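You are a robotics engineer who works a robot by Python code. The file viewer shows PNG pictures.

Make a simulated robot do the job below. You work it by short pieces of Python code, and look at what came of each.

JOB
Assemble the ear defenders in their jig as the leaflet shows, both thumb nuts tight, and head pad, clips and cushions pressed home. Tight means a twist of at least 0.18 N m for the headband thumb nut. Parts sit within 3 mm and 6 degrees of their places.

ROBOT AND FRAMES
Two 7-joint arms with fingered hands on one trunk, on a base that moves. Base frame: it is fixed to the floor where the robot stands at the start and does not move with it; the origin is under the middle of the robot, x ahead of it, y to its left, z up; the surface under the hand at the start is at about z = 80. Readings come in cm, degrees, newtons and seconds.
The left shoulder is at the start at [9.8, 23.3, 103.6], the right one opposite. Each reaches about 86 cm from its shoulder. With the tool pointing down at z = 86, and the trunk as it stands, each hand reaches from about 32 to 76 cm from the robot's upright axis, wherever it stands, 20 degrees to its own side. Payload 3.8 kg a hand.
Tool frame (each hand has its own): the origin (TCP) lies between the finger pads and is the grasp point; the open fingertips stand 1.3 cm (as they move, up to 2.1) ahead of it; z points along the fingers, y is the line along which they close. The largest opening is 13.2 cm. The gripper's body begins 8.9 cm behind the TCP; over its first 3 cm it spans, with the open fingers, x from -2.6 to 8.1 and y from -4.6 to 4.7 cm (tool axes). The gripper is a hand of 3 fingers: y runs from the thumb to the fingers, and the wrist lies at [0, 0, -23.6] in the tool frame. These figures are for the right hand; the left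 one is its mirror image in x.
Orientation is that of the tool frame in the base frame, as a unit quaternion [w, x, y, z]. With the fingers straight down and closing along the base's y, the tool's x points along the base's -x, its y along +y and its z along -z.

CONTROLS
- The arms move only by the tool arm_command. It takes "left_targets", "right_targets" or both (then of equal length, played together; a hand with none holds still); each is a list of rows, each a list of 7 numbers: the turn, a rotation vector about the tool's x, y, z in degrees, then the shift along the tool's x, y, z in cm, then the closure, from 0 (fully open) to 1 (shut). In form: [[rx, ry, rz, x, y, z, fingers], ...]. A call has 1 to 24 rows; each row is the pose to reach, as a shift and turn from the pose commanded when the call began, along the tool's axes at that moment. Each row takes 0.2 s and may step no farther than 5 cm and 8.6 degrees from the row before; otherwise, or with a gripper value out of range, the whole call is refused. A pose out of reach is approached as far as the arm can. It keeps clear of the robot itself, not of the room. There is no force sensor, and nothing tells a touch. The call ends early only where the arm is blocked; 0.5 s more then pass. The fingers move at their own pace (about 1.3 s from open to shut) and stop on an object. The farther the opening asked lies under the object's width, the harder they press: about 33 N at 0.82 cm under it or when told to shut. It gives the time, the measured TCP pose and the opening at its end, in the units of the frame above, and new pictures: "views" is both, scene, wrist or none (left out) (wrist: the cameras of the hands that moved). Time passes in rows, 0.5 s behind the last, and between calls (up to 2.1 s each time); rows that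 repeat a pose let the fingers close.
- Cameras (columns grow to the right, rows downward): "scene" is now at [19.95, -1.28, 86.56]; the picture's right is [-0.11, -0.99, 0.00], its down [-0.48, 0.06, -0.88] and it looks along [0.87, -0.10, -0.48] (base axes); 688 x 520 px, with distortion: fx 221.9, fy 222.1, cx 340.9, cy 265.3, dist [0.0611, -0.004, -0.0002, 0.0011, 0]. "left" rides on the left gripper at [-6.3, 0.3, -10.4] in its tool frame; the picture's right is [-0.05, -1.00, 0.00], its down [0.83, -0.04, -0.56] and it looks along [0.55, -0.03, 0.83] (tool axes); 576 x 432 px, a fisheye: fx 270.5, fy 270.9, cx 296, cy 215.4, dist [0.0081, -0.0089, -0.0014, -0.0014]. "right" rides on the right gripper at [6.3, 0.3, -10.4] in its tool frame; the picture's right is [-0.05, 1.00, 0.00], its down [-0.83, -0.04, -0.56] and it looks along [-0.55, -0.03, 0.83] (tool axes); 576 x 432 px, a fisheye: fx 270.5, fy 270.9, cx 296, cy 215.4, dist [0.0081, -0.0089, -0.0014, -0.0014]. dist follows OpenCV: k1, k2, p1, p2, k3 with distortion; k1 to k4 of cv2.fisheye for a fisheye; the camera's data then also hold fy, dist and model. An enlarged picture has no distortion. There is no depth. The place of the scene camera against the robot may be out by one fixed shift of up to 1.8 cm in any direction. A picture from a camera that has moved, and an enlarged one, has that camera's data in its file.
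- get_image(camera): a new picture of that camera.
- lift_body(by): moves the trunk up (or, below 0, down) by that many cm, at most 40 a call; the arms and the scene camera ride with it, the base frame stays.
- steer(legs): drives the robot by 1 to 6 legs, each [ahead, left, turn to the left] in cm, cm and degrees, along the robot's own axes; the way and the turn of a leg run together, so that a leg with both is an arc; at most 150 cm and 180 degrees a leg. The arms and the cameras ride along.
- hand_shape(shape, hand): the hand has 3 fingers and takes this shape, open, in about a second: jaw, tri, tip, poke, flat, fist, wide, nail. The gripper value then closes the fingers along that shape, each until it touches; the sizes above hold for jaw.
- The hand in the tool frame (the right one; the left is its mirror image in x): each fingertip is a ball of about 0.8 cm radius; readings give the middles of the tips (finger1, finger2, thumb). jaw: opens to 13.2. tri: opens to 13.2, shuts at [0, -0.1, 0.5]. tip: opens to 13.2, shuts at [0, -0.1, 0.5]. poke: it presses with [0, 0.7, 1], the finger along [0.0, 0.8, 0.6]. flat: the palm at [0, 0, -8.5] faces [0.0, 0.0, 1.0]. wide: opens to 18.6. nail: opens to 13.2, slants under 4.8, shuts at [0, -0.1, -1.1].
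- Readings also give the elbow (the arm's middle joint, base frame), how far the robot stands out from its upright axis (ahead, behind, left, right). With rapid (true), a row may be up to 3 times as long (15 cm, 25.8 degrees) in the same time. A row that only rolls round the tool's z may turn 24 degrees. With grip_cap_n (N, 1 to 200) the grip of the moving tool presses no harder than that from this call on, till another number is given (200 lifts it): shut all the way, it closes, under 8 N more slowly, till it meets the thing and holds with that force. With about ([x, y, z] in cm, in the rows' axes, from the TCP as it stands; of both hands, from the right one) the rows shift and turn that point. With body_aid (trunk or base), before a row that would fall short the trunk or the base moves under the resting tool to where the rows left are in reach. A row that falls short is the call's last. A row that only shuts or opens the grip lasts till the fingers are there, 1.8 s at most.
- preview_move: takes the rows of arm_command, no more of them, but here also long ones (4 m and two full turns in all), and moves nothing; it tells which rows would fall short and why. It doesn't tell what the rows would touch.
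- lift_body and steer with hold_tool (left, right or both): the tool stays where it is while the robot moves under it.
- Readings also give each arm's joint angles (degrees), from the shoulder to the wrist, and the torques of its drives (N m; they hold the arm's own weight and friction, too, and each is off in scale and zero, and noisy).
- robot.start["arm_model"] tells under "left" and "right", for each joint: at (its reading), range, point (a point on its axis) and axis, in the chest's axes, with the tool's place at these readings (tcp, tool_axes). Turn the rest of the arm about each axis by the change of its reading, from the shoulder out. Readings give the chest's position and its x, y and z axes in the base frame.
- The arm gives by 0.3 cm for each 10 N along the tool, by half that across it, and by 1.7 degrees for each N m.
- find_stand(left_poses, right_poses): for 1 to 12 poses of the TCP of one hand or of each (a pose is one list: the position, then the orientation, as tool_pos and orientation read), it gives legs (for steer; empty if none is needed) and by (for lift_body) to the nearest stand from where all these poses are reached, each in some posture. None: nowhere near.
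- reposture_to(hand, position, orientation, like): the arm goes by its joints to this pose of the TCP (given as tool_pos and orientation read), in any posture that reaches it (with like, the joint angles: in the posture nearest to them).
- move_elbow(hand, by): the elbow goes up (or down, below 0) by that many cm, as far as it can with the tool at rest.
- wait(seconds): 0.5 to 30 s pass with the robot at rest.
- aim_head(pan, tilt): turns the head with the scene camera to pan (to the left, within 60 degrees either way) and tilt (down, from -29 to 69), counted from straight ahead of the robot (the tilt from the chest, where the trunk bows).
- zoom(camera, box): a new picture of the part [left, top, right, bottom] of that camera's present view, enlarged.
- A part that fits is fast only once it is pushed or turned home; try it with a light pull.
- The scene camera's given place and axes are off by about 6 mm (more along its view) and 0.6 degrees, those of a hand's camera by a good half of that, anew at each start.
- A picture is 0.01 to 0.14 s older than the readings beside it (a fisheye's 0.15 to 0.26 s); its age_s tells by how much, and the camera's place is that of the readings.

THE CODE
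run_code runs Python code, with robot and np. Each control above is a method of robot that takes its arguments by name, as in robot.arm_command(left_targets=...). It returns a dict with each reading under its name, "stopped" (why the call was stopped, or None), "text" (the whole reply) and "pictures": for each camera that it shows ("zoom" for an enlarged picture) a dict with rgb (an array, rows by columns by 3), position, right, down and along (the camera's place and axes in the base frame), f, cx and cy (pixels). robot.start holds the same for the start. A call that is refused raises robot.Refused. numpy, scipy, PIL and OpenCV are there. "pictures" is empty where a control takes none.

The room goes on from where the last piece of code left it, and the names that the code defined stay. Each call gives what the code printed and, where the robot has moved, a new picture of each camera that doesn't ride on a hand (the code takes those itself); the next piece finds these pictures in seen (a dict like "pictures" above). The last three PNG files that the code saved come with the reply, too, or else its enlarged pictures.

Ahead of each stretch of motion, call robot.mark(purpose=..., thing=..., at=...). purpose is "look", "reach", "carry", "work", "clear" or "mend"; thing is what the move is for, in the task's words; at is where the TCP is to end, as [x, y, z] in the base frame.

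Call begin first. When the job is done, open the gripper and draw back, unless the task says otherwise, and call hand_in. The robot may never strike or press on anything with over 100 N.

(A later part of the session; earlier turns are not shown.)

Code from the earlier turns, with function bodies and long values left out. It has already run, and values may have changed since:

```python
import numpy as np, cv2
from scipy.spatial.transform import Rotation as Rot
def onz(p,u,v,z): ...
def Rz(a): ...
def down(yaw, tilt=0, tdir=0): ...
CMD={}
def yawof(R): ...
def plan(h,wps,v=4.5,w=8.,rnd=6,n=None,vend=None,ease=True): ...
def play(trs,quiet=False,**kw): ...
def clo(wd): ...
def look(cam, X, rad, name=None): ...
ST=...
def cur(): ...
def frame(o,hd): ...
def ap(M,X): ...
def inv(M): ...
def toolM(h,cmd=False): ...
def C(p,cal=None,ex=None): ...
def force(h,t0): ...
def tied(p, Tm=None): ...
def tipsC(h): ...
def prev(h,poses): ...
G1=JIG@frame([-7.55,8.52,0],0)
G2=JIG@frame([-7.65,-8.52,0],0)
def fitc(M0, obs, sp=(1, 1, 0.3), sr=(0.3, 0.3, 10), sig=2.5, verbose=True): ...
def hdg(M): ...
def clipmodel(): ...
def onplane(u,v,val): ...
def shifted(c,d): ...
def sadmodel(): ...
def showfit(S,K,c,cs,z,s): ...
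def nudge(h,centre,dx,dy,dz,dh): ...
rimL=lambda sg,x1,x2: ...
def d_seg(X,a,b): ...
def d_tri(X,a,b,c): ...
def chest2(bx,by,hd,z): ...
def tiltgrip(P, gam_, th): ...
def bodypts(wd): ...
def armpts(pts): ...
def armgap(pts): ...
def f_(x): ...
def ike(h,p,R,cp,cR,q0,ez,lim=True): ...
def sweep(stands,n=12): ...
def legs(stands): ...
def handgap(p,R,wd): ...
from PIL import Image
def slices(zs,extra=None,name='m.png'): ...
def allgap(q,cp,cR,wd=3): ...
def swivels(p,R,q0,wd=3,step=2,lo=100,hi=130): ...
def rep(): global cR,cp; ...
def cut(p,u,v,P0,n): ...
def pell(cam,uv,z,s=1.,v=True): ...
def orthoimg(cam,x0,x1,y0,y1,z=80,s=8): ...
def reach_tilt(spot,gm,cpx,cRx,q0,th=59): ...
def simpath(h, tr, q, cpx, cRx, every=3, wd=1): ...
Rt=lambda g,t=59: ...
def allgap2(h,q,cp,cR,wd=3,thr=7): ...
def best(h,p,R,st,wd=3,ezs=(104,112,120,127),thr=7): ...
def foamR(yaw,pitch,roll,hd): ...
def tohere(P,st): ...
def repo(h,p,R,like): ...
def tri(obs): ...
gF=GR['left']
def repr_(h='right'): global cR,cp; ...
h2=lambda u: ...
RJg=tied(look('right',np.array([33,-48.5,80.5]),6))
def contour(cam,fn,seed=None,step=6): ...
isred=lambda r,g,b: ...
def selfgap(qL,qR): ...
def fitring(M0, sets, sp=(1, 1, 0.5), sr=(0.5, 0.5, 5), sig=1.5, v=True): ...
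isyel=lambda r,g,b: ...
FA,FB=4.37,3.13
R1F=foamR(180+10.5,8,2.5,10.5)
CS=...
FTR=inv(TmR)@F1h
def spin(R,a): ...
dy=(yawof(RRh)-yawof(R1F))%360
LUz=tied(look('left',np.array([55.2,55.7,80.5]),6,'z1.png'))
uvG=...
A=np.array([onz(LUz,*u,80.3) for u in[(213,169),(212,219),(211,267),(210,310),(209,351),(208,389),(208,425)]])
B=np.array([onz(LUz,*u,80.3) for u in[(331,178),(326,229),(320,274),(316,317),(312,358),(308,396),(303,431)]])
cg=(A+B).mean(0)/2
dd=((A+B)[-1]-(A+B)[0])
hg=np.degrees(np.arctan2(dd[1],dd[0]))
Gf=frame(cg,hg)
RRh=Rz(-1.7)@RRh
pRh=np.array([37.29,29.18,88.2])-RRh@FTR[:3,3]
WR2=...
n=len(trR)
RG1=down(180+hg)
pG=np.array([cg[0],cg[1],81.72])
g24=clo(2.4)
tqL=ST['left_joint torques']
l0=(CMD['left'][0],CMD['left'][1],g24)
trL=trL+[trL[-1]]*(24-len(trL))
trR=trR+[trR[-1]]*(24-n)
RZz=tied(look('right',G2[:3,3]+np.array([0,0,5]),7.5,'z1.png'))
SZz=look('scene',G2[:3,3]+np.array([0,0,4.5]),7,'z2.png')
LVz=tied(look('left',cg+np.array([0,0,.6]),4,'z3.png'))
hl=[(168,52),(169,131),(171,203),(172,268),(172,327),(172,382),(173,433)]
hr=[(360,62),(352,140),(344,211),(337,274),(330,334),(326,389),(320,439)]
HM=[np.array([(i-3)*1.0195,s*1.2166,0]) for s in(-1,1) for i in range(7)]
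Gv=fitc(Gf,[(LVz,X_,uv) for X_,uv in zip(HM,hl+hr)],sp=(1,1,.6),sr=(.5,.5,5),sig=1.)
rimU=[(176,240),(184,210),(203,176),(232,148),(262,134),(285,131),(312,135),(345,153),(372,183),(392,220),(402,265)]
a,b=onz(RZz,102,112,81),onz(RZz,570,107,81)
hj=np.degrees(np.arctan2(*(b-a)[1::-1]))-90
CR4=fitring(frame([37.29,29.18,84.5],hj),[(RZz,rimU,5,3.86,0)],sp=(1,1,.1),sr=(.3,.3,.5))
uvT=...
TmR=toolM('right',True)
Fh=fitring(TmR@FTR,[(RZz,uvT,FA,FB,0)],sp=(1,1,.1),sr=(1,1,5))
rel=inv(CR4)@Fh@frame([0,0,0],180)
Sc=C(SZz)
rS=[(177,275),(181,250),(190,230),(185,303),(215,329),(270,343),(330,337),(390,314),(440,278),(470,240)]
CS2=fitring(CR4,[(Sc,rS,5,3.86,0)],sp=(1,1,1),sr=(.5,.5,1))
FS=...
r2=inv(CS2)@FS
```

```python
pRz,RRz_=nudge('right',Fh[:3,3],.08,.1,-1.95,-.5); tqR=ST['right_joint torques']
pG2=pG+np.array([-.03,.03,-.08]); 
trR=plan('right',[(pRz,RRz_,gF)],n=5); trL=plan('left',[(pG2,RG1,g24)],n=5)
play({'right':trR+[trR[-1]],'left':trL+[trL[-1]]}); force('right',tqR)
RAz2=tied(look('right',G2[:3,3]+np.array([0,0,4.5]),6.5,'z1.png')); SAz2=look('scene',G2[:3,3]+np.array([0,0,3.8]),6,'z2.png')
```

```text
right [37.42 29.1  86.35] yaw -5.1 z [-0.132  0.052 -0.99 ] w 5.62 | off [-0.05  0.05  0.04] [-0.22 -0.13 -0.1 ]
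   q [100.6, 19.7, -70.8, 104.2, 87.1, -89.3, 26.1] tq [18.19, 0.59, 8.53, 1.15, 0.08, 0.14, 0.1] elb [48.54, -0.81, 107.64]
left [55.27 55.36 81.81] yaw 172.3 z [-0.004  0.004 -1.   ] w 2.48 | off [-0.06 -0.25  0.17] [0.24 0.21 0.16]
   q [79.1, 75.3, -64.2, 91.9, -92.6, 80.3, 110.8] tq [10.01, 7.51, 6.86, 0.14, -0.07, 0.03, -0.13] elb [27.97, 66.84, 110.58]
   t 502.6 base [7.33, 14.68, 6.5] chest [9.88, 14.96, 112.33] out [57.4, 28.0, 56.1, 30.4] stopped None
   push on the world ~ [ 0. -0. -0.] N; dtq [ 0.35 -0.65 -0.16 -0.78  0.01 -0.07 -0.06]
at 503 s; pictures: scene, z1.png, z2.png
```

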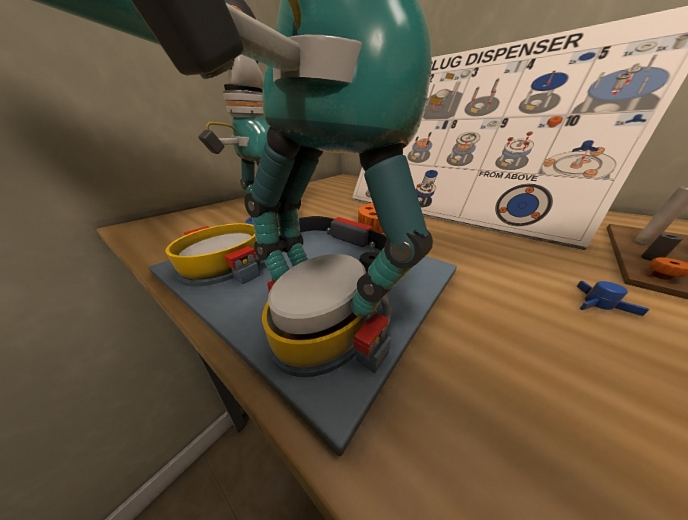

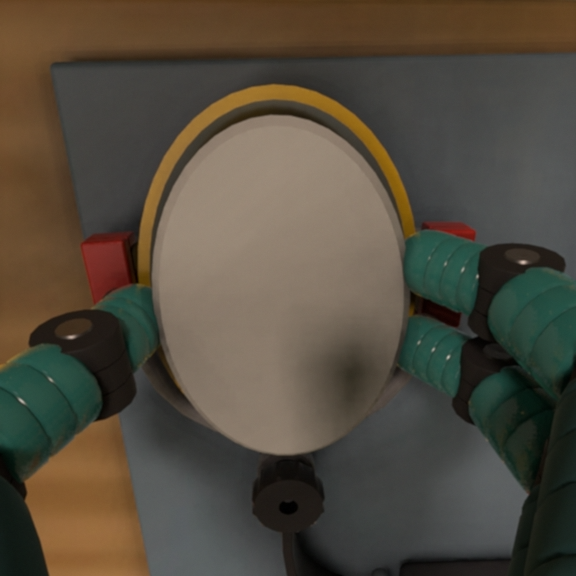

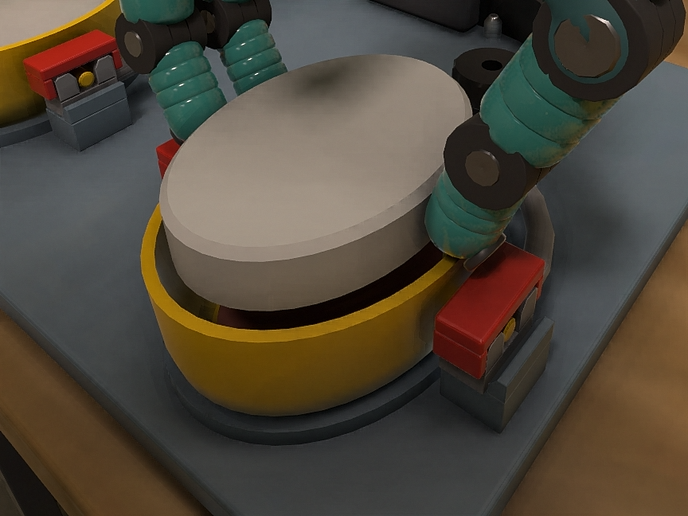

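```python
rimU=[(138,275),(140,225),(152,180),(178,135),(212,104),(245,89),(275,84),(308,89),(345,109),(380,147),(403,190),(415,232)]
CR5=fitring(CR4,[(RAz2,rimU,5,3.86,0)],sp=(1,1,.1),sr=(.3,.3,.5))
uvT=[(278,114),(238,122),(198,152),(168,205),(153,270),(160,335),(187,397),(232,441),(285,455),(330,444),(372,408),(400,352),(410,290),(402,228),(373,170),(333,130)]
TmR=toolM('right',True); Fh=fitring(TmR@FTR,[(RAz2,uvT,FA,FB,0)],sp=(1,1,.1),sr=(1,1,5)); rel=inv(CR5)@Fh@frame([0,0,0],180); bt=ap(rel,np.array([0,0,-1.4])); print('wrist: foam bottom in cup',bt.round(2),round(hdg(rel),1))
if np.linalg.norm(bt[:2])<.2 and abs(hdg(rel))<3:
    play({'right':[(CMD['right'][0],CMD['right'][1],clo(7.0))],'left':[(CMD['left'][0],CMD['left'][1],1.)]},grip_cap_n=8); print(ST['left_fingertips'])
    RBz2=tied(look('right',G2[:3,3]+np.array([0,0,3]),6,'z1.png')); SBz2=look('scene',G2[:3,3]+np.array([0,0,3.]),6,'z2.png'); LWz=tied(look('left',cg+np.array([0,0,.6]),4,'z3.png'))
```

```text
ring [37.37 29.21 84.37] hd -6.4 tilt [ 0. -0.] +- [0.02 0.02 0.09 0.3  0.3  0.49] rms 0.8
ring [37.37 29.28 86.16] hd 174.4 tilt [-0.  0.] +- [0.02 0.02 0.04 1.   0.75 0.79] rms 0.6
wrist: foam bottom in cup [-0.    0.07  0.39] 0.9
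right [37.43 29.1  86.36] yaw -5.1 z [-0.132  0.052 -0.99 ] w 6.93 | off [-0.04  0.05  0.05] [-0.22 -0.13 -0.1 ]
   q [100.6, 19.8, -70.7, 104.2, 87.1, -89.3, 26.2] tq [18.71, 0.47, 8.52, 1.61, 0.22, 0.05, 0.12] elb [48.54, -0.81, 107.64]
left [55.27 55.39 81.81] yaw 172.3 z [-0.004  0.004 -1.   ] w 0.16 | off [-0.06 -0.22  0.17] [0.24 0.21 0.16]
   q [79.1, 75.3, -64.2, 91.9, -92.7, 80.3, 110.8] tq [9.97, 7.2, 7.07, -0.55, -0.11, -0.08, -0.16] elb [27.97, 66.84, 110.58]
   t 504.1 base [7.33, 14.68, 6.5] chest [9.9, 14.96, 112.32] out [57.4, 28.0, 56.2, 30.4] stopped None
[[-1.21, 0.78, 0.5], [1.2, 0.83, 0.51], [0.02, -0.92, 0.38]]
at 504 s; pictures: scene, z1.png, z2.png, z3.png
```

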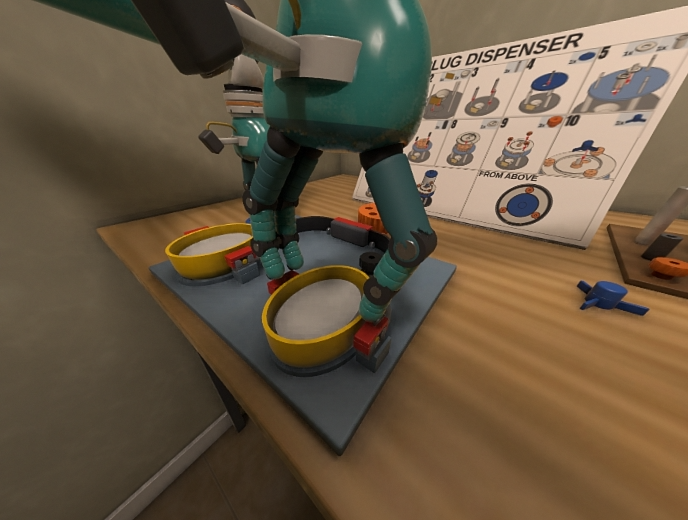

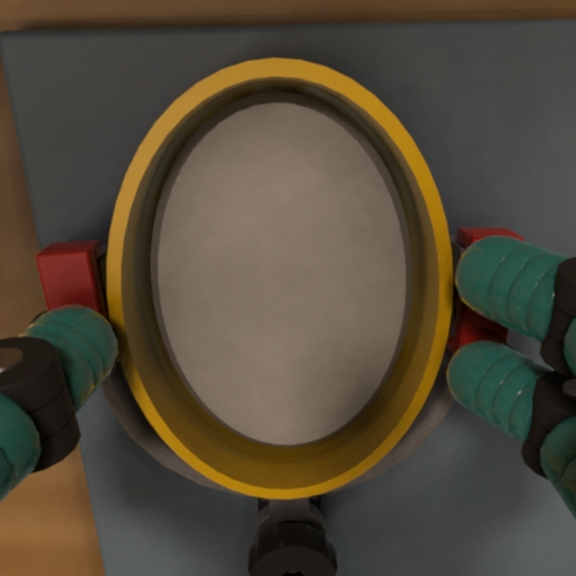

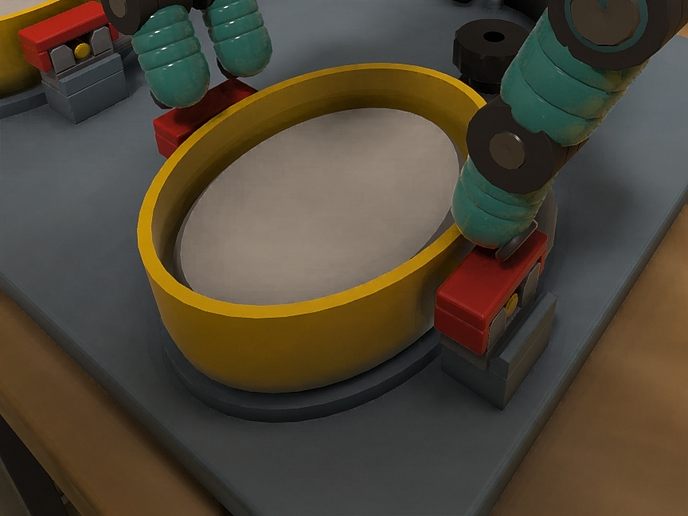

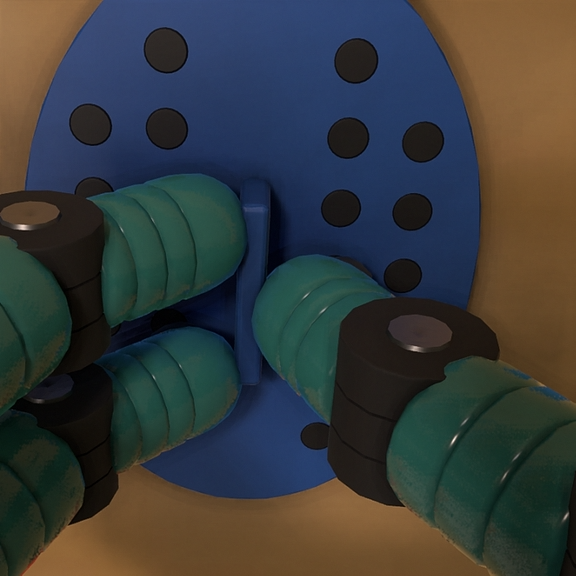

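```python
rimU=[(106,280),(110,220),(128,165),(160,115),(203,79),(243,61),(277,57),(315,63),(365,90),(410,138),(440,195),(454,255),(446,345),(420,418),(380,465),(333,491),(287,499),(238,491),(190,467),(150,430),(122,375)]
CR6=fitring(CR5,[(RBz2,rimU,5,3.86,0)],sp=(1,1,.3),sr=(.3,.5,2))
uvT=[(278,102),(238,110),(200,140),(171,190),(158,255),(164,320),(190,385),(235,431),(287,444),(330,434),(372,398),(399,340),(406,275),(397,212),(368,155),(328,116)]
Fc=fitring(frame(CR6[:3,3]-np.array([0,0,1.1]),-6.5),[(RBz2,uvT,FA-.17,FB-.17,0)],sp=(1,1,.6),sr=(1,2,8)); rel=inv(frame(CR6[:3,3],hdg(CR6)))@Fc; print(rel[:3,3].round(2),round(hdg(rel),1))
isblue=lambda r,g,b:(b>1.5*r)&(b>40)
cG=contour(RJg,isblue); g2_=pell(RJg,cG,80.3); Image.fromarray(RJg['rgb']).save('z1.png')
```

```text
ring [37.36 29.25 84.71] hd -5.5 tilt [ 0.  -0.3] +- [0.02 0.02 0.04 0.3  0.53 0.72] rms 1.3
ring [37.3  29.33 83.5 ] hd -4.6 tilt [0.  0.6] +- [0.02 0.02 0.07 1.   1.22 0.74] rms 0.6
[-0.07  0.07 -1.21] 0.9
(27.08, -63.06, 80.3, 8.95, 7.93, -84.2)
at 504 s; pictures: z1.png
```

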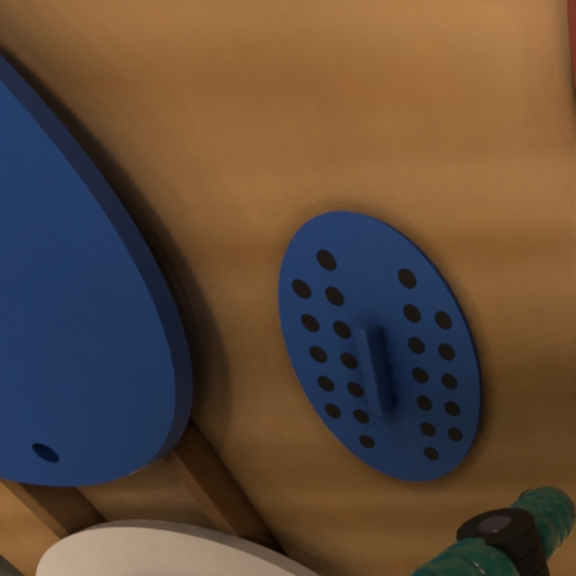

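```python
G2f=fitc(frame([33.3,-48.5,80.2],-20),[(RJg,X_,uv) for X_,uv in zip(HM,[(327,260),(335,296),(342,329),(348,360),(355,389),(361,416),(367,442),(407,278),(412,313),(416,345),(420,375),(424,403),(428,429),(431,453)])],sp=(2,2,.15),sr=(.5,.5,10),sig=1.)
Rg2=down(hdg(G2f)); pg2=np.r_[G2f[:2,3],81.7]-Rg2@np.array([0,.25,0]); cp,cR=cur(); pr=CMD['right'][0]
WR=[(pr+np.array([.3,-.5,4.]),CMD['right'][1],clo(6)),(np.array([45,8,96.]),down(-6),clo(4)),(np.array([48,-14,100.]),down(-10),g24),(np.array([43,-35,99.5]),Rg2,g24),(pg2+np.array([1.5,2,9]),Rg2,g24),(pg2+np.array([0,0,3.8]),Rg2,g24)]
trR=plan('right',WR,v=4.8,rnd=5); print(len(trR)); qR=simpath('right',trR,np.array(ST['right_joint angles']),cp,cR,every=3,wd=2.4); prev('right',trR[-23:]+[(pg2,Rg2,g24)])
TmL=toolM('left',True); Gv2=fitc(Gv,[(LWz,X_,uv) for X_,uv in zip([HM[0],HM[1],HM[7],HM[8],HM[9],HM[13]],[(166,50),(167,128),(356,61),(348,138),(341,208),(315,436)])],sp=(1,1,.1),sr=(.5,.5,5),sig=1.); GT=inv(TmL)@Gv2; print(GT[:3,3].round(2))
Tg=frame([39.35,46.02,86.3],-6.6)@inv(GT); pLh,RLh=Tg[:3,3],Tg[:3,:3]; print(pLh,RLh[:,2],yawof(RLh))
```

```text
fit [ 0.13 -0.64 -0.03 -0.1  -0.07 -2.53] +- [0.02 0.04 0.06 0.42 0.4  0.27] res [0.6 0.4 0.3 1.  0.4 0.3 0.7 0.  0.3 0.2 0.2 0.  0.5 0.4] -> [ 33.21 -49.15  80.17] hd -22.5
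22
[38. 29. 89.] [102.  21. -68. 105.  90. -91.  26.] elb [ 49.  -1. 109.] err 0.0 {}
[42. 18. 93.] [102.  40. -62. 120.  95. -96.  24.] elb [ 49. -12. 112.] err 0.0 {}
[45.  5. 97.] [ 97.  65. -55. 130. 101. -99.  11.] elb [ 45. -25. 115.] err 0.0 {}
[47. -9. 99.] [ 88.  92. -48. 130. 108. -96. -12.] elb [ 34. -35. 119.] err 0.0 {}
[ 46. -22. 100.] [ 82. 119. -55. 125. 113. -85. -38.] elb [ 21. -38. 125.] err 0.0 {'rods': 6.9}
[ 42. -35.  99.] [ 81. 135. -71. 115. 115. -77. -60.] elb [ 13. -37. 128.] err 0.0 {'rods': 5.9}
[ 36. -45.  92.] [ 81. 140. -93. 106. 115. -64. -82.] elb [ 10. -36. 127.] err 0.0 {}
[ 33. -49.  86.] [  83.  136. -108.  100.  117.  -53.  -91.] elb [ 12. -37. 126.] err 0.0 {}
every row is in reach
right fingertips at the last pose, as now bent (base frame): [[33.5, -45.0, 81.2], [35.8, -45.8, 81.2], [31.3, -53.4, 81.3]]
fit [-0.04 -0.03 -0.14 -0.16  0.06 -0.35] +- [0.02 0.01 0.04 0.46 0.34 0.16] res [0.6 0.3 0.5 0.2 0.9 0.6] -> [55.29 55.63 80.04] hd -8.4
[-0.05 -0.01  1.6 ]
[39.38790736 45.98980624 87.90101434] [ 0.00397305  0.00705922 -0.99996719] 173.95312343712493
at 504 s; pictures: scene
```

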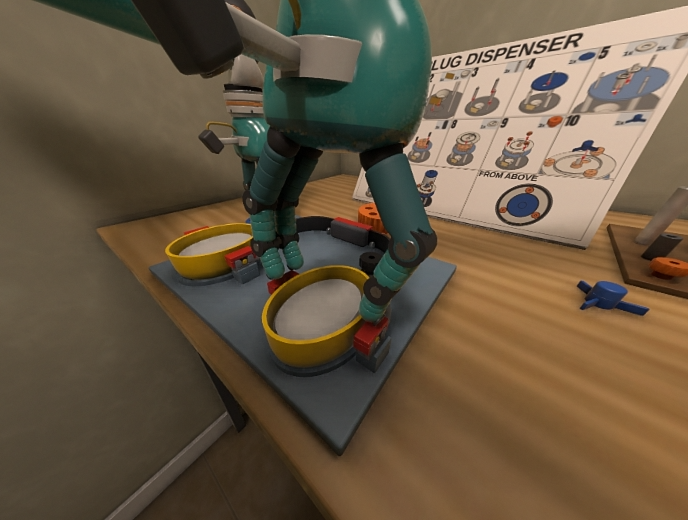

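```python
robot.mark(purpose='carry',thing='grille',at=[39.4,46.,85.2]); pl=CMD['left'][0]
trL=plan('left',[(pl+np.array([0,0,.8]),RG1,1.),(pl+np.array([-.5,-.3,4.5]),RG1,1.)],n=6,rnd=1); trR=plan('right',WR[:1],n=6)
play({'left':trL+[trL[-1]]*2,'right':trR+[trR[-1]]*2}); print(ST['left_fingertips'])
TmL=toolM('left',True); LXz=tied(look('left',ap(TmL,np.array([0,0,1.2])),5.5,'z1.png')); SXz=look('scene',ap(TmL,np.array([0,0,1.2])),6,'z2.png')
```

```text
left [54.89 55.29 86.23] yaw 172.3 z [-0.004  0.002 -1.   ] w 0.16 | off [ 0.06 -0.02  0.09] [0.13 0.22 0.16]
   q [82.1, 78.0, -62.0, 94.7, -89.9, 84.9, 111.7] tq [11.14, 7.4, 8.07, -0.77, -0.08, -0.03, -0.16] elb [27.43, 67.01, 112.52]
right [37.62 28.55 90.25] yaw -5.1 z [-0.132  0.052 -0.99 ] w 5.96 | off [-0.15 -0.   -0.06] [-0.22 -0.13 -0.1 ]
   q [103.6, 21.3, -66.9, 105.3, 91.3, -92.3, 26.8] tq [19.08, 0.34, 8.35, 0.73, 0.21, 0.1, 0.14] elb [48.91, -1.26, 109.94]
   t 505.9 base [7.33, 14.68, 6.5] chest [9.9, 14.97, 112.32] out [57.0, 28.0, 56.6, 30.3] stopped None
[[-1.21, 0.78, 0.5], [1.21, 0.91, 0.48], [0.06, -0.83, 0.4]]
at 506 s; pictures: scene, z1.png, z2.png
```

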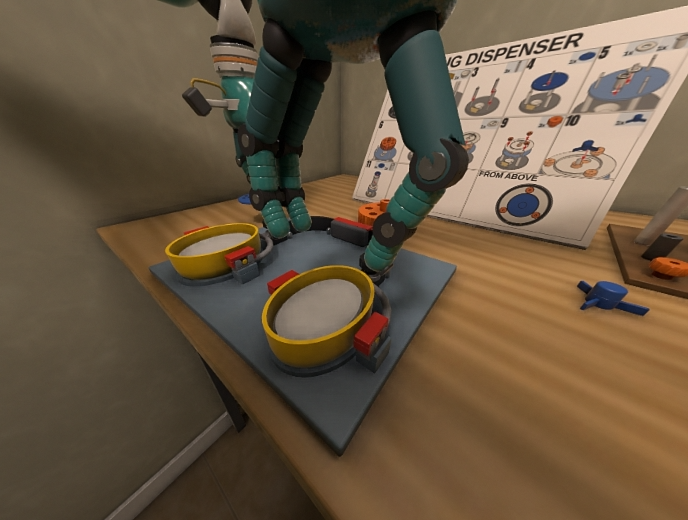

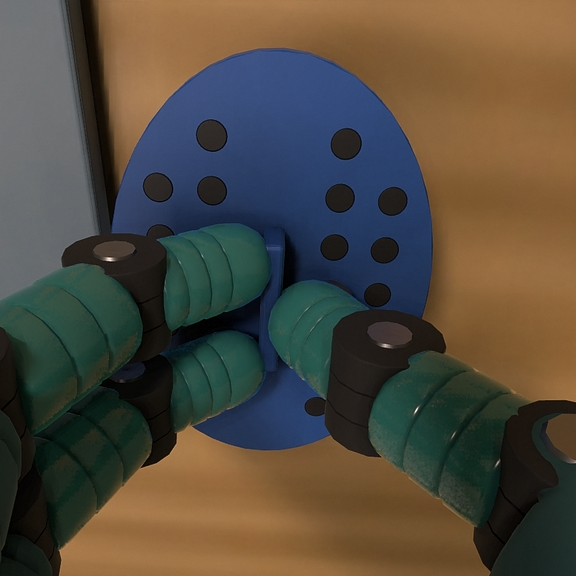

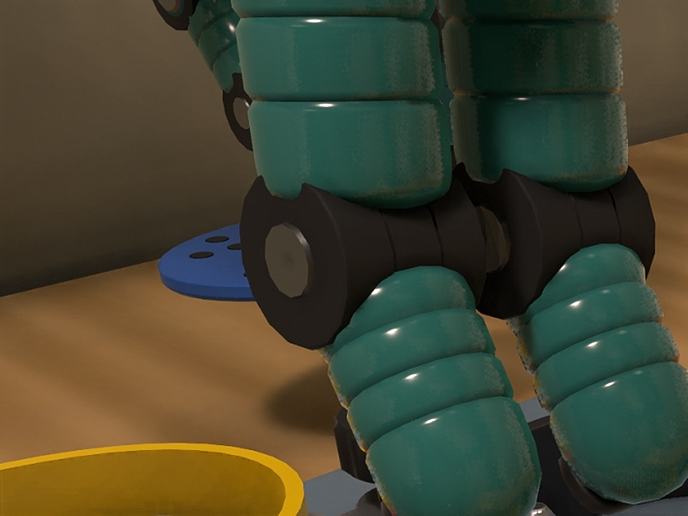

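```python
HO=lambda i,s:np.array([(i-3)*1.0195,s*2.2,0])
uvG=[(273,50),(225,58),(178,90),(138,150),(114,215),(320,62),(375,102),(412,160),(432,235),(428,300),(180,412),(220,440),(268,450),(305,446)]
G_a=fitc(TmL@GT,[(LXz,X_,uv) for X_,uv in zip([HM[0],HM[1],HM[7],HM[8],HM[9],HM[13]],[(211,135),(212,190),(346,144),(340,197),(334,247),(314,407)])],sp=(1,1,.3),sr=(3,3,5),sig=1.)
GA,GB=4.55,3.3; G_b=fitring(G_a,[(LXz,uvG,GA,GB,0)],sp=(1,1,.3),sr=(1,2,.3)); GT=inv(TmL)@G_a; print(GT[:3,3].round(2),(inv(TmL)@G_b)[:3,3].round(2))
Tg=frame([39.35,46.02,86.2],-6.6)@inv(GT); pLh=Tg[:3,3]; RLh=down(yawof(Tg[:3,:3])); pLh=np.array([39.35,46.02,86.2])-RLh@GT[:3,3]
trR=plan('right',WR[1:],v=4.8,rnd=5); n=len(trR); trL=plan('left',[(np.array([48,51.5,90.]),RLh,1.),(pLh+np.array([.6,.4,1.6]),RLh,1.),(pLh,RLh,1.)],n=12,rnd=3); l0=(CMD['left'][0],CMD['left'][1],1.)
trL=[l0]*2+trL; trL=trL+[trL[-1]]*(n+2-len(trL)); trR=trR+[trR[-1]]*2; print(n)
play({'left':trL,'right':trR}); repr_(); repr_('left')
LYz=tied(look('left',G1[:3,3]+np.array([0,0,4.5]),7,'z1.png')); SYz=look('scene',G1[:3,3]+np.array([0,0,4]),6.5,'z2.png'); RCz2=tied(look('right',G2f[:3,3],6,'z3.png'))
```

```text
fit [-0.01 -0.02  0.13 -1.12  0.01 -0.6 ] +- [0.03 0.01 0.06 1.42 0.67 0.25] res [0.8 0.4 0.6 0.9 0.5 0.5] -> [54.77 55.31 84.67] hd -9.0
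ring [54.85 55.28 84.55] hd -8.8 tilt [4.8 0.6] +- [0.02 0.02 0.07 1.77 0.84 0.36] rms 1.6
[-0.05  0.01  1.47] [0.02 0.03 1.59]
21
left [39.29 45.87 87.77] yaw 174.3 z [-0.002  0.    -1.   ] w 0.11 | off [-0.11 -0.15  0.1 ] [ 0.01  0.11 -0.28]
   q [77.1, 90.5, -58.2, 135.9, -89.4, 81.9, 143.2] tq [7.46, 6.04, 6.43, -0.33, -0.08, 0.03, -0.19] elb [21.63, 69.62, 115.69]
right [ 33.07 -49.38  85.48] yaw -22.4 z [ 0.003  0.004 -1.   ] w 2.35 | off [-0.04 -0.   -0.02] [ 0.2  -0.16  0.16]
   q [78.5, 135.2, -106.5, 100.1, 120.0, -51.2, -92.9] tq [-0.37, 5.51, 6.5, -3.18, -0.03, 0.08, 0.16] elb [12.05, -36.65, 126.74]
   t 510.6 base [7.33, 14.68, 6.5] chest [9.89, 14.97, 112.34] out [40.2, 28.0, 59.8, 72.7] stopped None
   gaps {}
   gaps {'lwall': 3.4}
at 511 s; pictures: scene, z1.png, z2.png, z3.png
```

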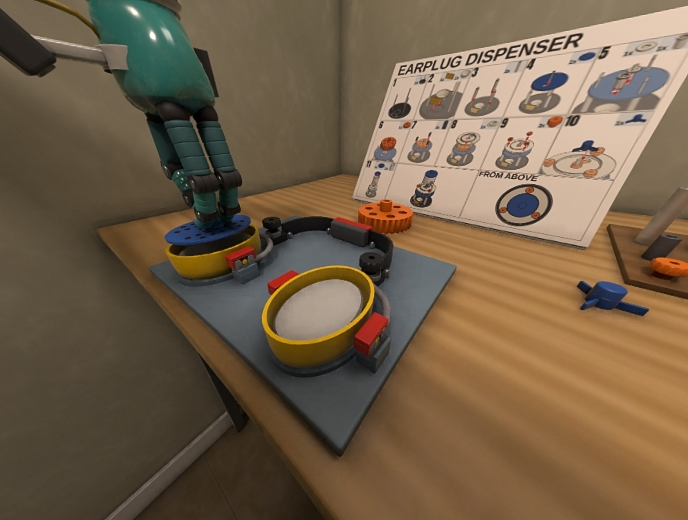

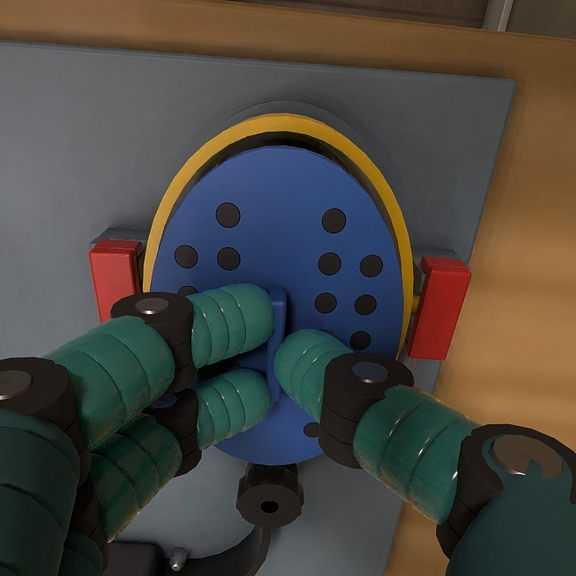

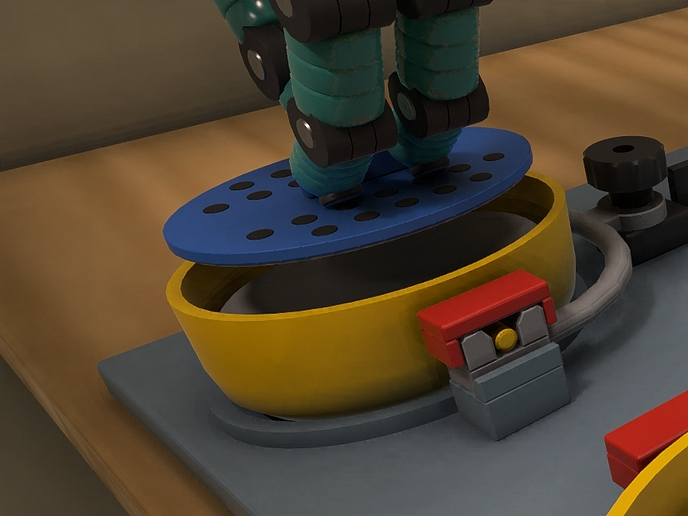

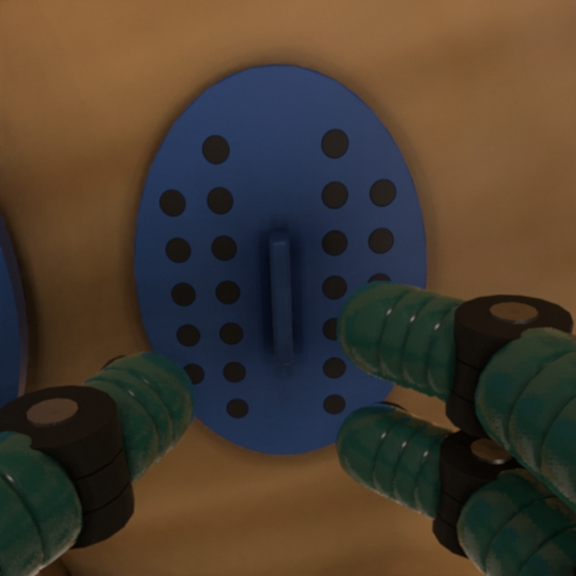

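```python
a,b=onz(LYz,3,42,81),onz(LYz,512,80,81); hj=np.degrees(np.arctan2(*(b-a)[1::-1]))-90; print('jig heading',hj)
rimU=[(142,290),(145,250),(156,210),(177,168),(208,136),(245,121),(280,118),(315,124),(352,147),(385,187),(406,238),(414,290),(410,335)]; rimI=[(156,250),(170,205),(200,163),(240,138),(280,132),(320,141),(360,172),(388,220),(401,275)]
CL6=fitring(frame([39.35,46.02,84.55],hj),[(LYz,rimU,5,3.86,0),(LYz,rimI,4.7,3.56,0)],sp=(1,1,.12),sr=(.3,.3,.5))
TmL=toolM('left',True); Gn=fitc(TmL@GT,[(LYz,X_,uv) for X_,uv in zip([HM[0],HM[1],HM[7],HM[8],HM[9],HM[13]],[(228,215),(229,258),(334,221),(329,264),(325,303),(311,430)])],sp=(1,1,.1),sr=(2,2,5),sig=1.)
rel=inv(CL6)@Gn; print('wrist',rel[:3,3].round(2),round(hdg(rel),1))
Sc=C(SYz); rS=[(166,293),(172,275),(185,260),(180,313),(225,323),(290,319),(360,304),(420,285),(520,243),(555,215),(566,195),(555,180),(530,171)]
CS=fitring(CS,[(Sc,rS,5,3.86,0)],sp=(1,1,1),sr=(.5,.5,1))
GS=fitring(CS@rel,[(Sc,[(163,232),(175,211),(215,187),(270,165),(180,249),(230,254),(300,249),(380,232),(450,207),(505,178),(531,150),(520,134),(480,127)],GA,GB,0)],sp=(.3,.3,.3),sr=(2,2,2)); r2=inv(CS)@GS; print('scene',r2[:3,3].round(2),round(hdg(r2),1),np.degrees(Rot.from_matrix(r2[:3,:3]).as_rotvec()).round(1))
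G2g=fitc(G2f,[(RCz2,X_,uv) for X_,uv in zip(HM[:7]+HM[7:11]+HM[12:],[(216,150),(220,201),(224,248),(228,292),(231,333),(234,372),(237,408),(335,144),(335,195),(335,243),(335,287),(334,368),(334,404)])],sp=(2,2,.3),sr=(.5,.5,10),sig=1.)
```

```text
jig heading -6.130458483237845
ring [39.43 46.   84.57] hd -4.9 tilt [ 0.1 -0. ] +- [0.01 0.03 0.08 0.34 0.3  1.35] rms 1.7
fit [ 0.03 -0.   -0.03  0.36 -0.61  0.42] +- [0.03 0.01 0.06 1.42 0.78 0.3 ] res [0.4 0.7 0.1 0.3 0.1 0.1] -> [39.38 46.01 86.17] hd -6.2
wrist [-0.06  0.01  1.6 ] -1.3
ring [39.18 46.09 84.63] hd -6.8 tilt [-0.2  0.1] +- [0.05 0.14 0.06 0.41 0.28 0.97] rms 1.3
ring [39.32 46.5  85.94] hd -6.6 tilt [2.2 0.5] +- [0.07 0.24 0.08 0.43 0.48 2.58] rms 0.8
scene [0.11 0.4  1.32] 0.2 [0.9 0.1 0.2]
fit [-0.03  0.23 -0.02 -0.08  0.36 -0.16] +- [0.02 0.01 0.05 0.44 0.42 0.16] res [0.7 0.7 0.4 0.1 0.5 0.5 0.5 0.4 0.5 0.6 0.9 0.1 0.4] -> [ 33.27 -48.93  80.15] hd -22.7
at 511 s; pictures: none, as the robot has not moved
```

```python
pLz,RLz=nudge('left',Gn[:3,3],.06,0,-2.22,-.1); tqL=ST['left_joint torques']; tqR=ST['right_joint torques']
Rg2=down(hdg(G2g)); pg2=np.r_[G2g[:2,3],81.62]-Rg2@np.array([0,.25,0])
trL=plan('left',[(pLz+np.array([0,0,1.3]),RLz,1.),(pLz,RLz,1.)],n=8,rnd=.5); trR=plan('right',[(pg2+np.array([0,0,1.3]),Rg2,g24),(pg2,Rg2,g24)],n=8,rnd=1)
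play({'left':trL+[trL[-1]]*2,'right':trR+[trR[-1]]*2}); force('left',tqL); force('right',tqR)
LZz=tied(look('left',G1[:3,3]+np.array([0,0,3.2]),6,'z1.png')); SZz2=look('scene',G1[:3,3]+np.array([0,0,3.3]),6,'z2.png'); RDz2=tied(look('right',G2g[:3,3]+np.array([0,0,.6]),4,'z3.png'))
```

```text
left [39.41 45.93 85.62] yaw 174.3 z [-0.002  0.    -1.   ] w 0.11 | off [-0.05 -0.08  0.17] [ 0.01  0.11 -0.18]
   q [74.6, 89.0, -59.6, 135.4, -93.2, 80.3, 143.6] tq [6.92, 6.46, 5.75, -0.11, -0.04, 0.11, -0.14] elb [22.06, 69.9, 114.35]
right [ 33.19 -49.19  81.74] yaw -22.4 z [ 0.004  0.001 -1.   ] w 2.36 | off [ 0.02 -0.03  0.12] [ 0.07 -0.25  0.32]
   q [78.3, 130.8, -111.6, 99.4, 120.4, -44.7, -92.6] tq [0.41, 4.94, 4.65, -2.27, -0.08, 0.13, 0.18] elb [13.95, -37.93, 125.59]
   t 512.7 base [7.33, 14.68, 6.5] chest [9.85, 15.0, 112.35] out [40.2, 28.0, 59.7, 72.5] stopped None
   push on the world ~ [-0.  0. -2.] N; dtq [-0.54  0.42 -0.68  0.22  0.04  0.08  0.05]
   push on the world ~ [ 0. -0. -7.] N; dtq [ 0.78 -0.57 -1.85  0.91 -0.05  0.05  0.02]
at 513 s; pictures: scene, z1.png, z2.png, z3.png
```

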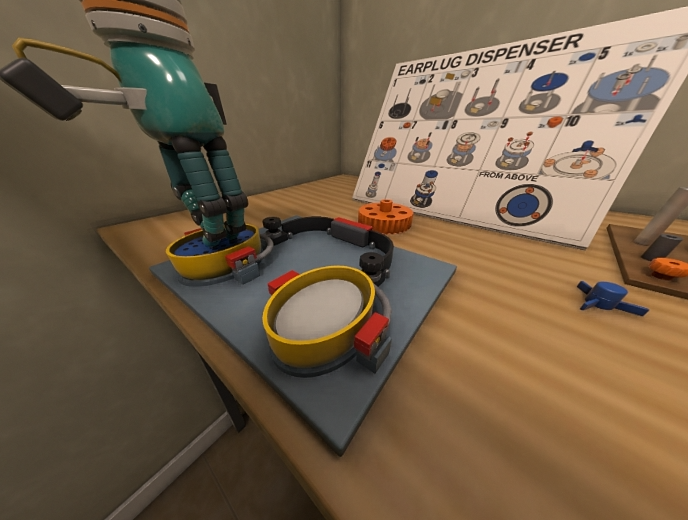

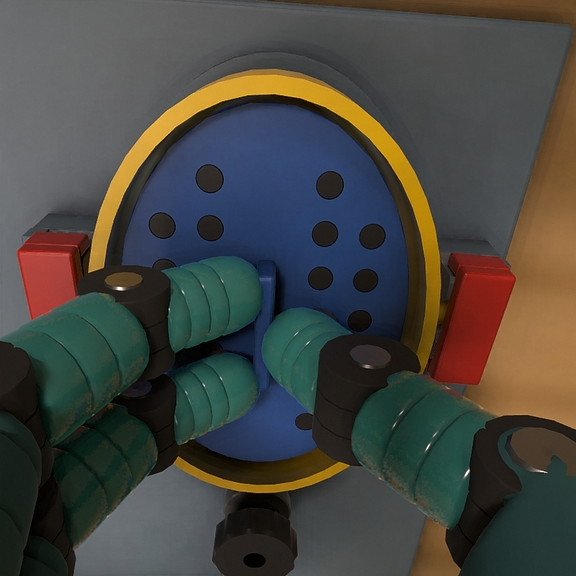

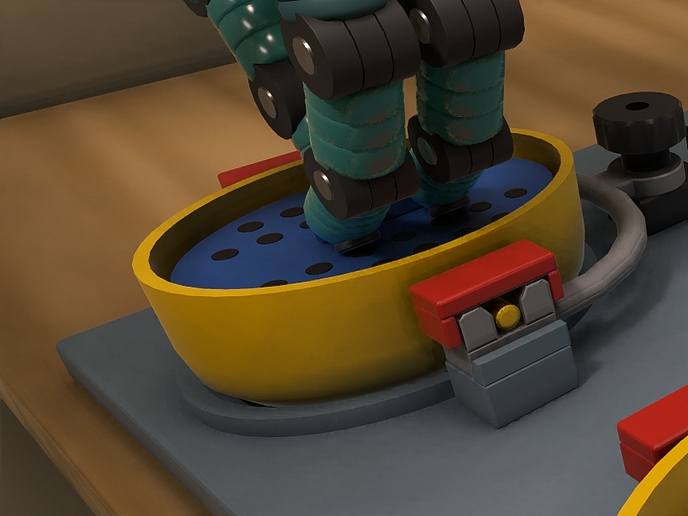

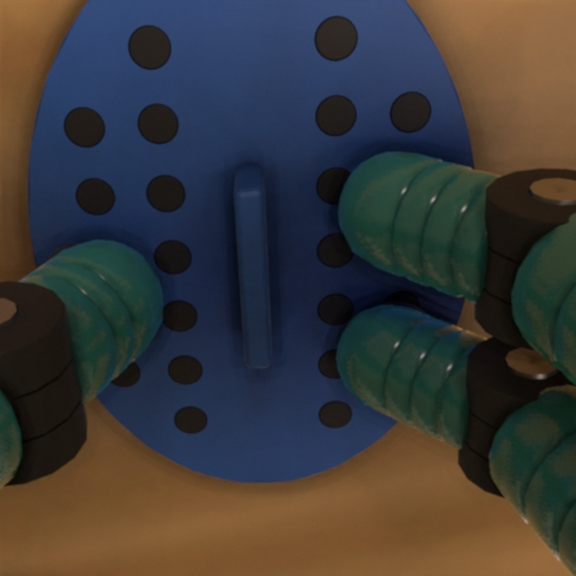

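```python
pg2b=pg2+Rg2@np.array([.14,.03,0])+np.array([0,0,.04]); pLz2=pLz+np.array([0,0,-.14])
play({'left':[(pLz2,RLz,1.)]*2,'right':[(pg2b,Rg2,g24)]*2},quiet=True); force('left',tqL)
play({'left':[(pLz2,RLz,clo(1.5))],'right':[(pg2b,Rg2,1.)]},grip_cap_n=8); print(ST['right_fingertips'])
LAz3=tied(look('left',G1[:3,3]+np.array([0,0,3.2]),6,'z1.png')); SAz3=look('scene',G1[:3,3]+np.array([0,0,3.3]),6,'z2.png'); REz2=tied(look('right',G2g[:3,3]+np.array([0,0,.6]),4,'z3.png'))
```

```text
push on the world ~ [ 1. -1. -5.] N; dtq [-1.06 -0.41 -1.    0.25 -0.13 -0.32  0.07]
left [39.54 46.   85.66] yaw 174.3 z [ 0. -0. -1.] w 1.96 | off [ 0.08 -0.01  0.35] [ 0.    0.   -0.18]
   q [74.6, 88.8, -59.6, 135.3, -93.4, 80.3, 143.7] tq [5.69, 6.22, 4.91, -0.01, -0.32, 0.1, -0.1] elb [22.13, 69.93, 114.41]
right [ 33.01 -48.99  81.85] yaw -22.6 z [ 0.004  0.001 -1.   ] w 0.0 | off [-0.05  0.09  0.19] [ 0.07 -0.25  0.1 ]
   q [78.1, 131.0, -111.5, 99.8, 120.2, -44.5, -92.3] tq [0.65, 3.82, 3.75, -2.93, 0.01, 0.01, 0.07] elb [14.46, -37.6, 125.77]
   t 514.9 base [7.33, 14.68, 6.5] chest [9.86, 14.98, 112.34] out [40.3, 28.0, 59.7, 71.6] stopped None
[[1.19, 0.83, 0.61], [-1.13, 0.79, 0.46], [-0.06, -0.97, 0.43]]
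at 515 s; pictures: scene, z1.png, z2.png, z3.png
```

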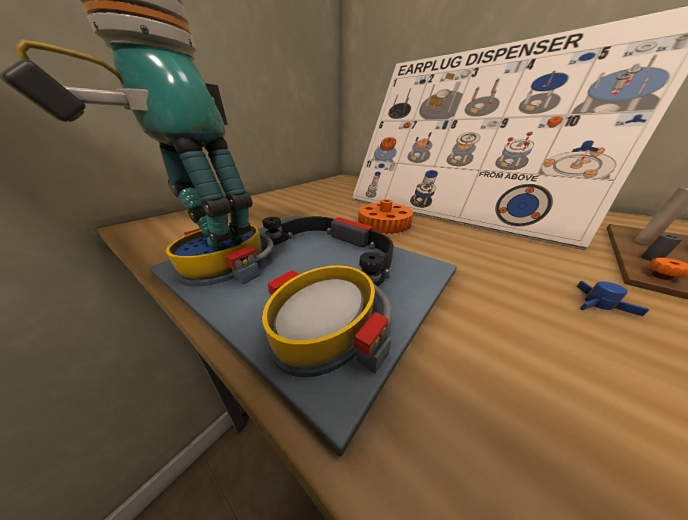

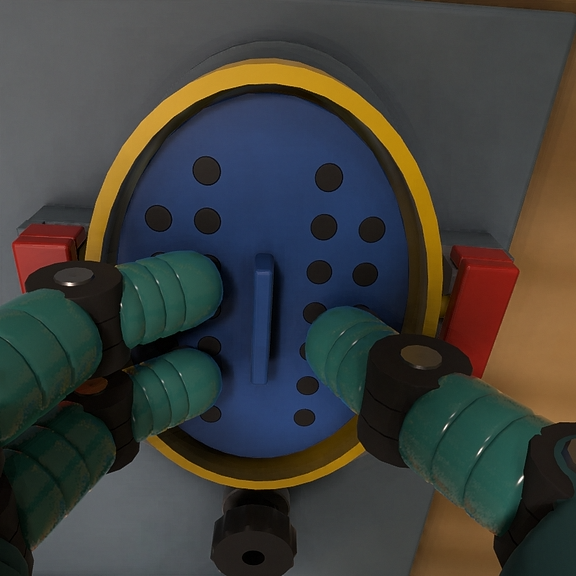

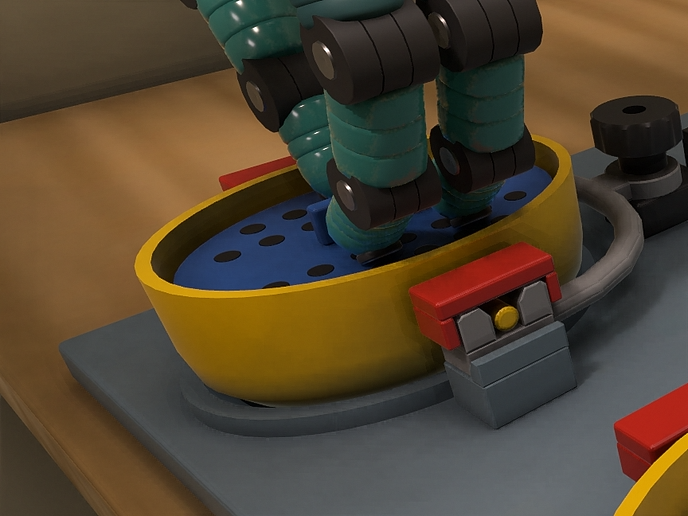

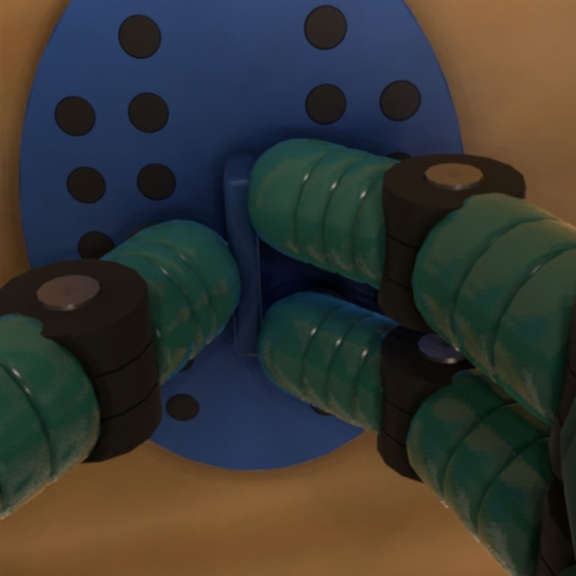

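```python
robot.mark(purpose='carry',thing='grille',at=[37.3,29.2,85.4]); g3=clo(3)
trL=plan('left',[(pLz2+np.array([0,0,1.2]),RLz,clo(1.9)),(pLz2+np.array([1.,1.,4.5]),RLz,clo(4))],n=6,rnd=1); trR=plan('right',[(pg2b+np.array([0,0,.9]),Rg2,1.),(pg2b+np.array([.5,.6,4.5]),Rg2,1.)],n=6,rnd=1)
play({'left':trL+[trL[-1]]*2,'right':trR+[trR[-1]]*2}); print(ST['right_fingertips'])
TmR=toolM('right',True); LBz3=tied(look('left',G1[:3,3]+np.array([0,0,3.2]),6,'z1.png')); SBz3=look('scene',G1[:3,3]+np.array([0,0,3.3]),6,'z2.png'); RFz2=tied(look('right',ap(TmR,np.array([0,.2,1.2])),5.5,'z3.png'))
```

```text
left [40.51 46.9  89.96] yaw 174.3 z [-0.002  0.    -1.   ] w 3.91 | off [ 0.05 -0.11  0.15] [ 0.01  0.11 -0.18]
   q [78.6, 91.6, -55.7, 133.1, -85.6, 84.2, 139.8] tq [7.09, 7.06, 6.8, -0.48, -0.13, -0.08, -0.16] elb [21.31, 70.09, 116.5]
right [ 33.46 -48.33  86.16] yaw -22.4 z [ 0.003  0.004 -1.   ] w 0.04 | off [-0.1   0.15 -0.  ] [ 0.2  -0.16  0.32]
   q [77.3, 135.9, -103.8, 102.2, 119.2, -51.8, -90.5] tq [0.42, 5.21, 5.88, -3.92, 0.1, 0.04, 0.11] elb [12.09, -36.3, 127.07]
   t 516.7 base [7.33, 14.68, 6.5] chest [9.9, 14.96, 112.34] out [41.6, 28.0, 59.9, 71.0] stopped None
[[1.19, 0.83, 0.61], [-1.13, 0.79, 0.46], [-0.06, -0.97, 0.43]]
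at 517 s; pictures: scene, z1.png, z2.png, z3.png
```

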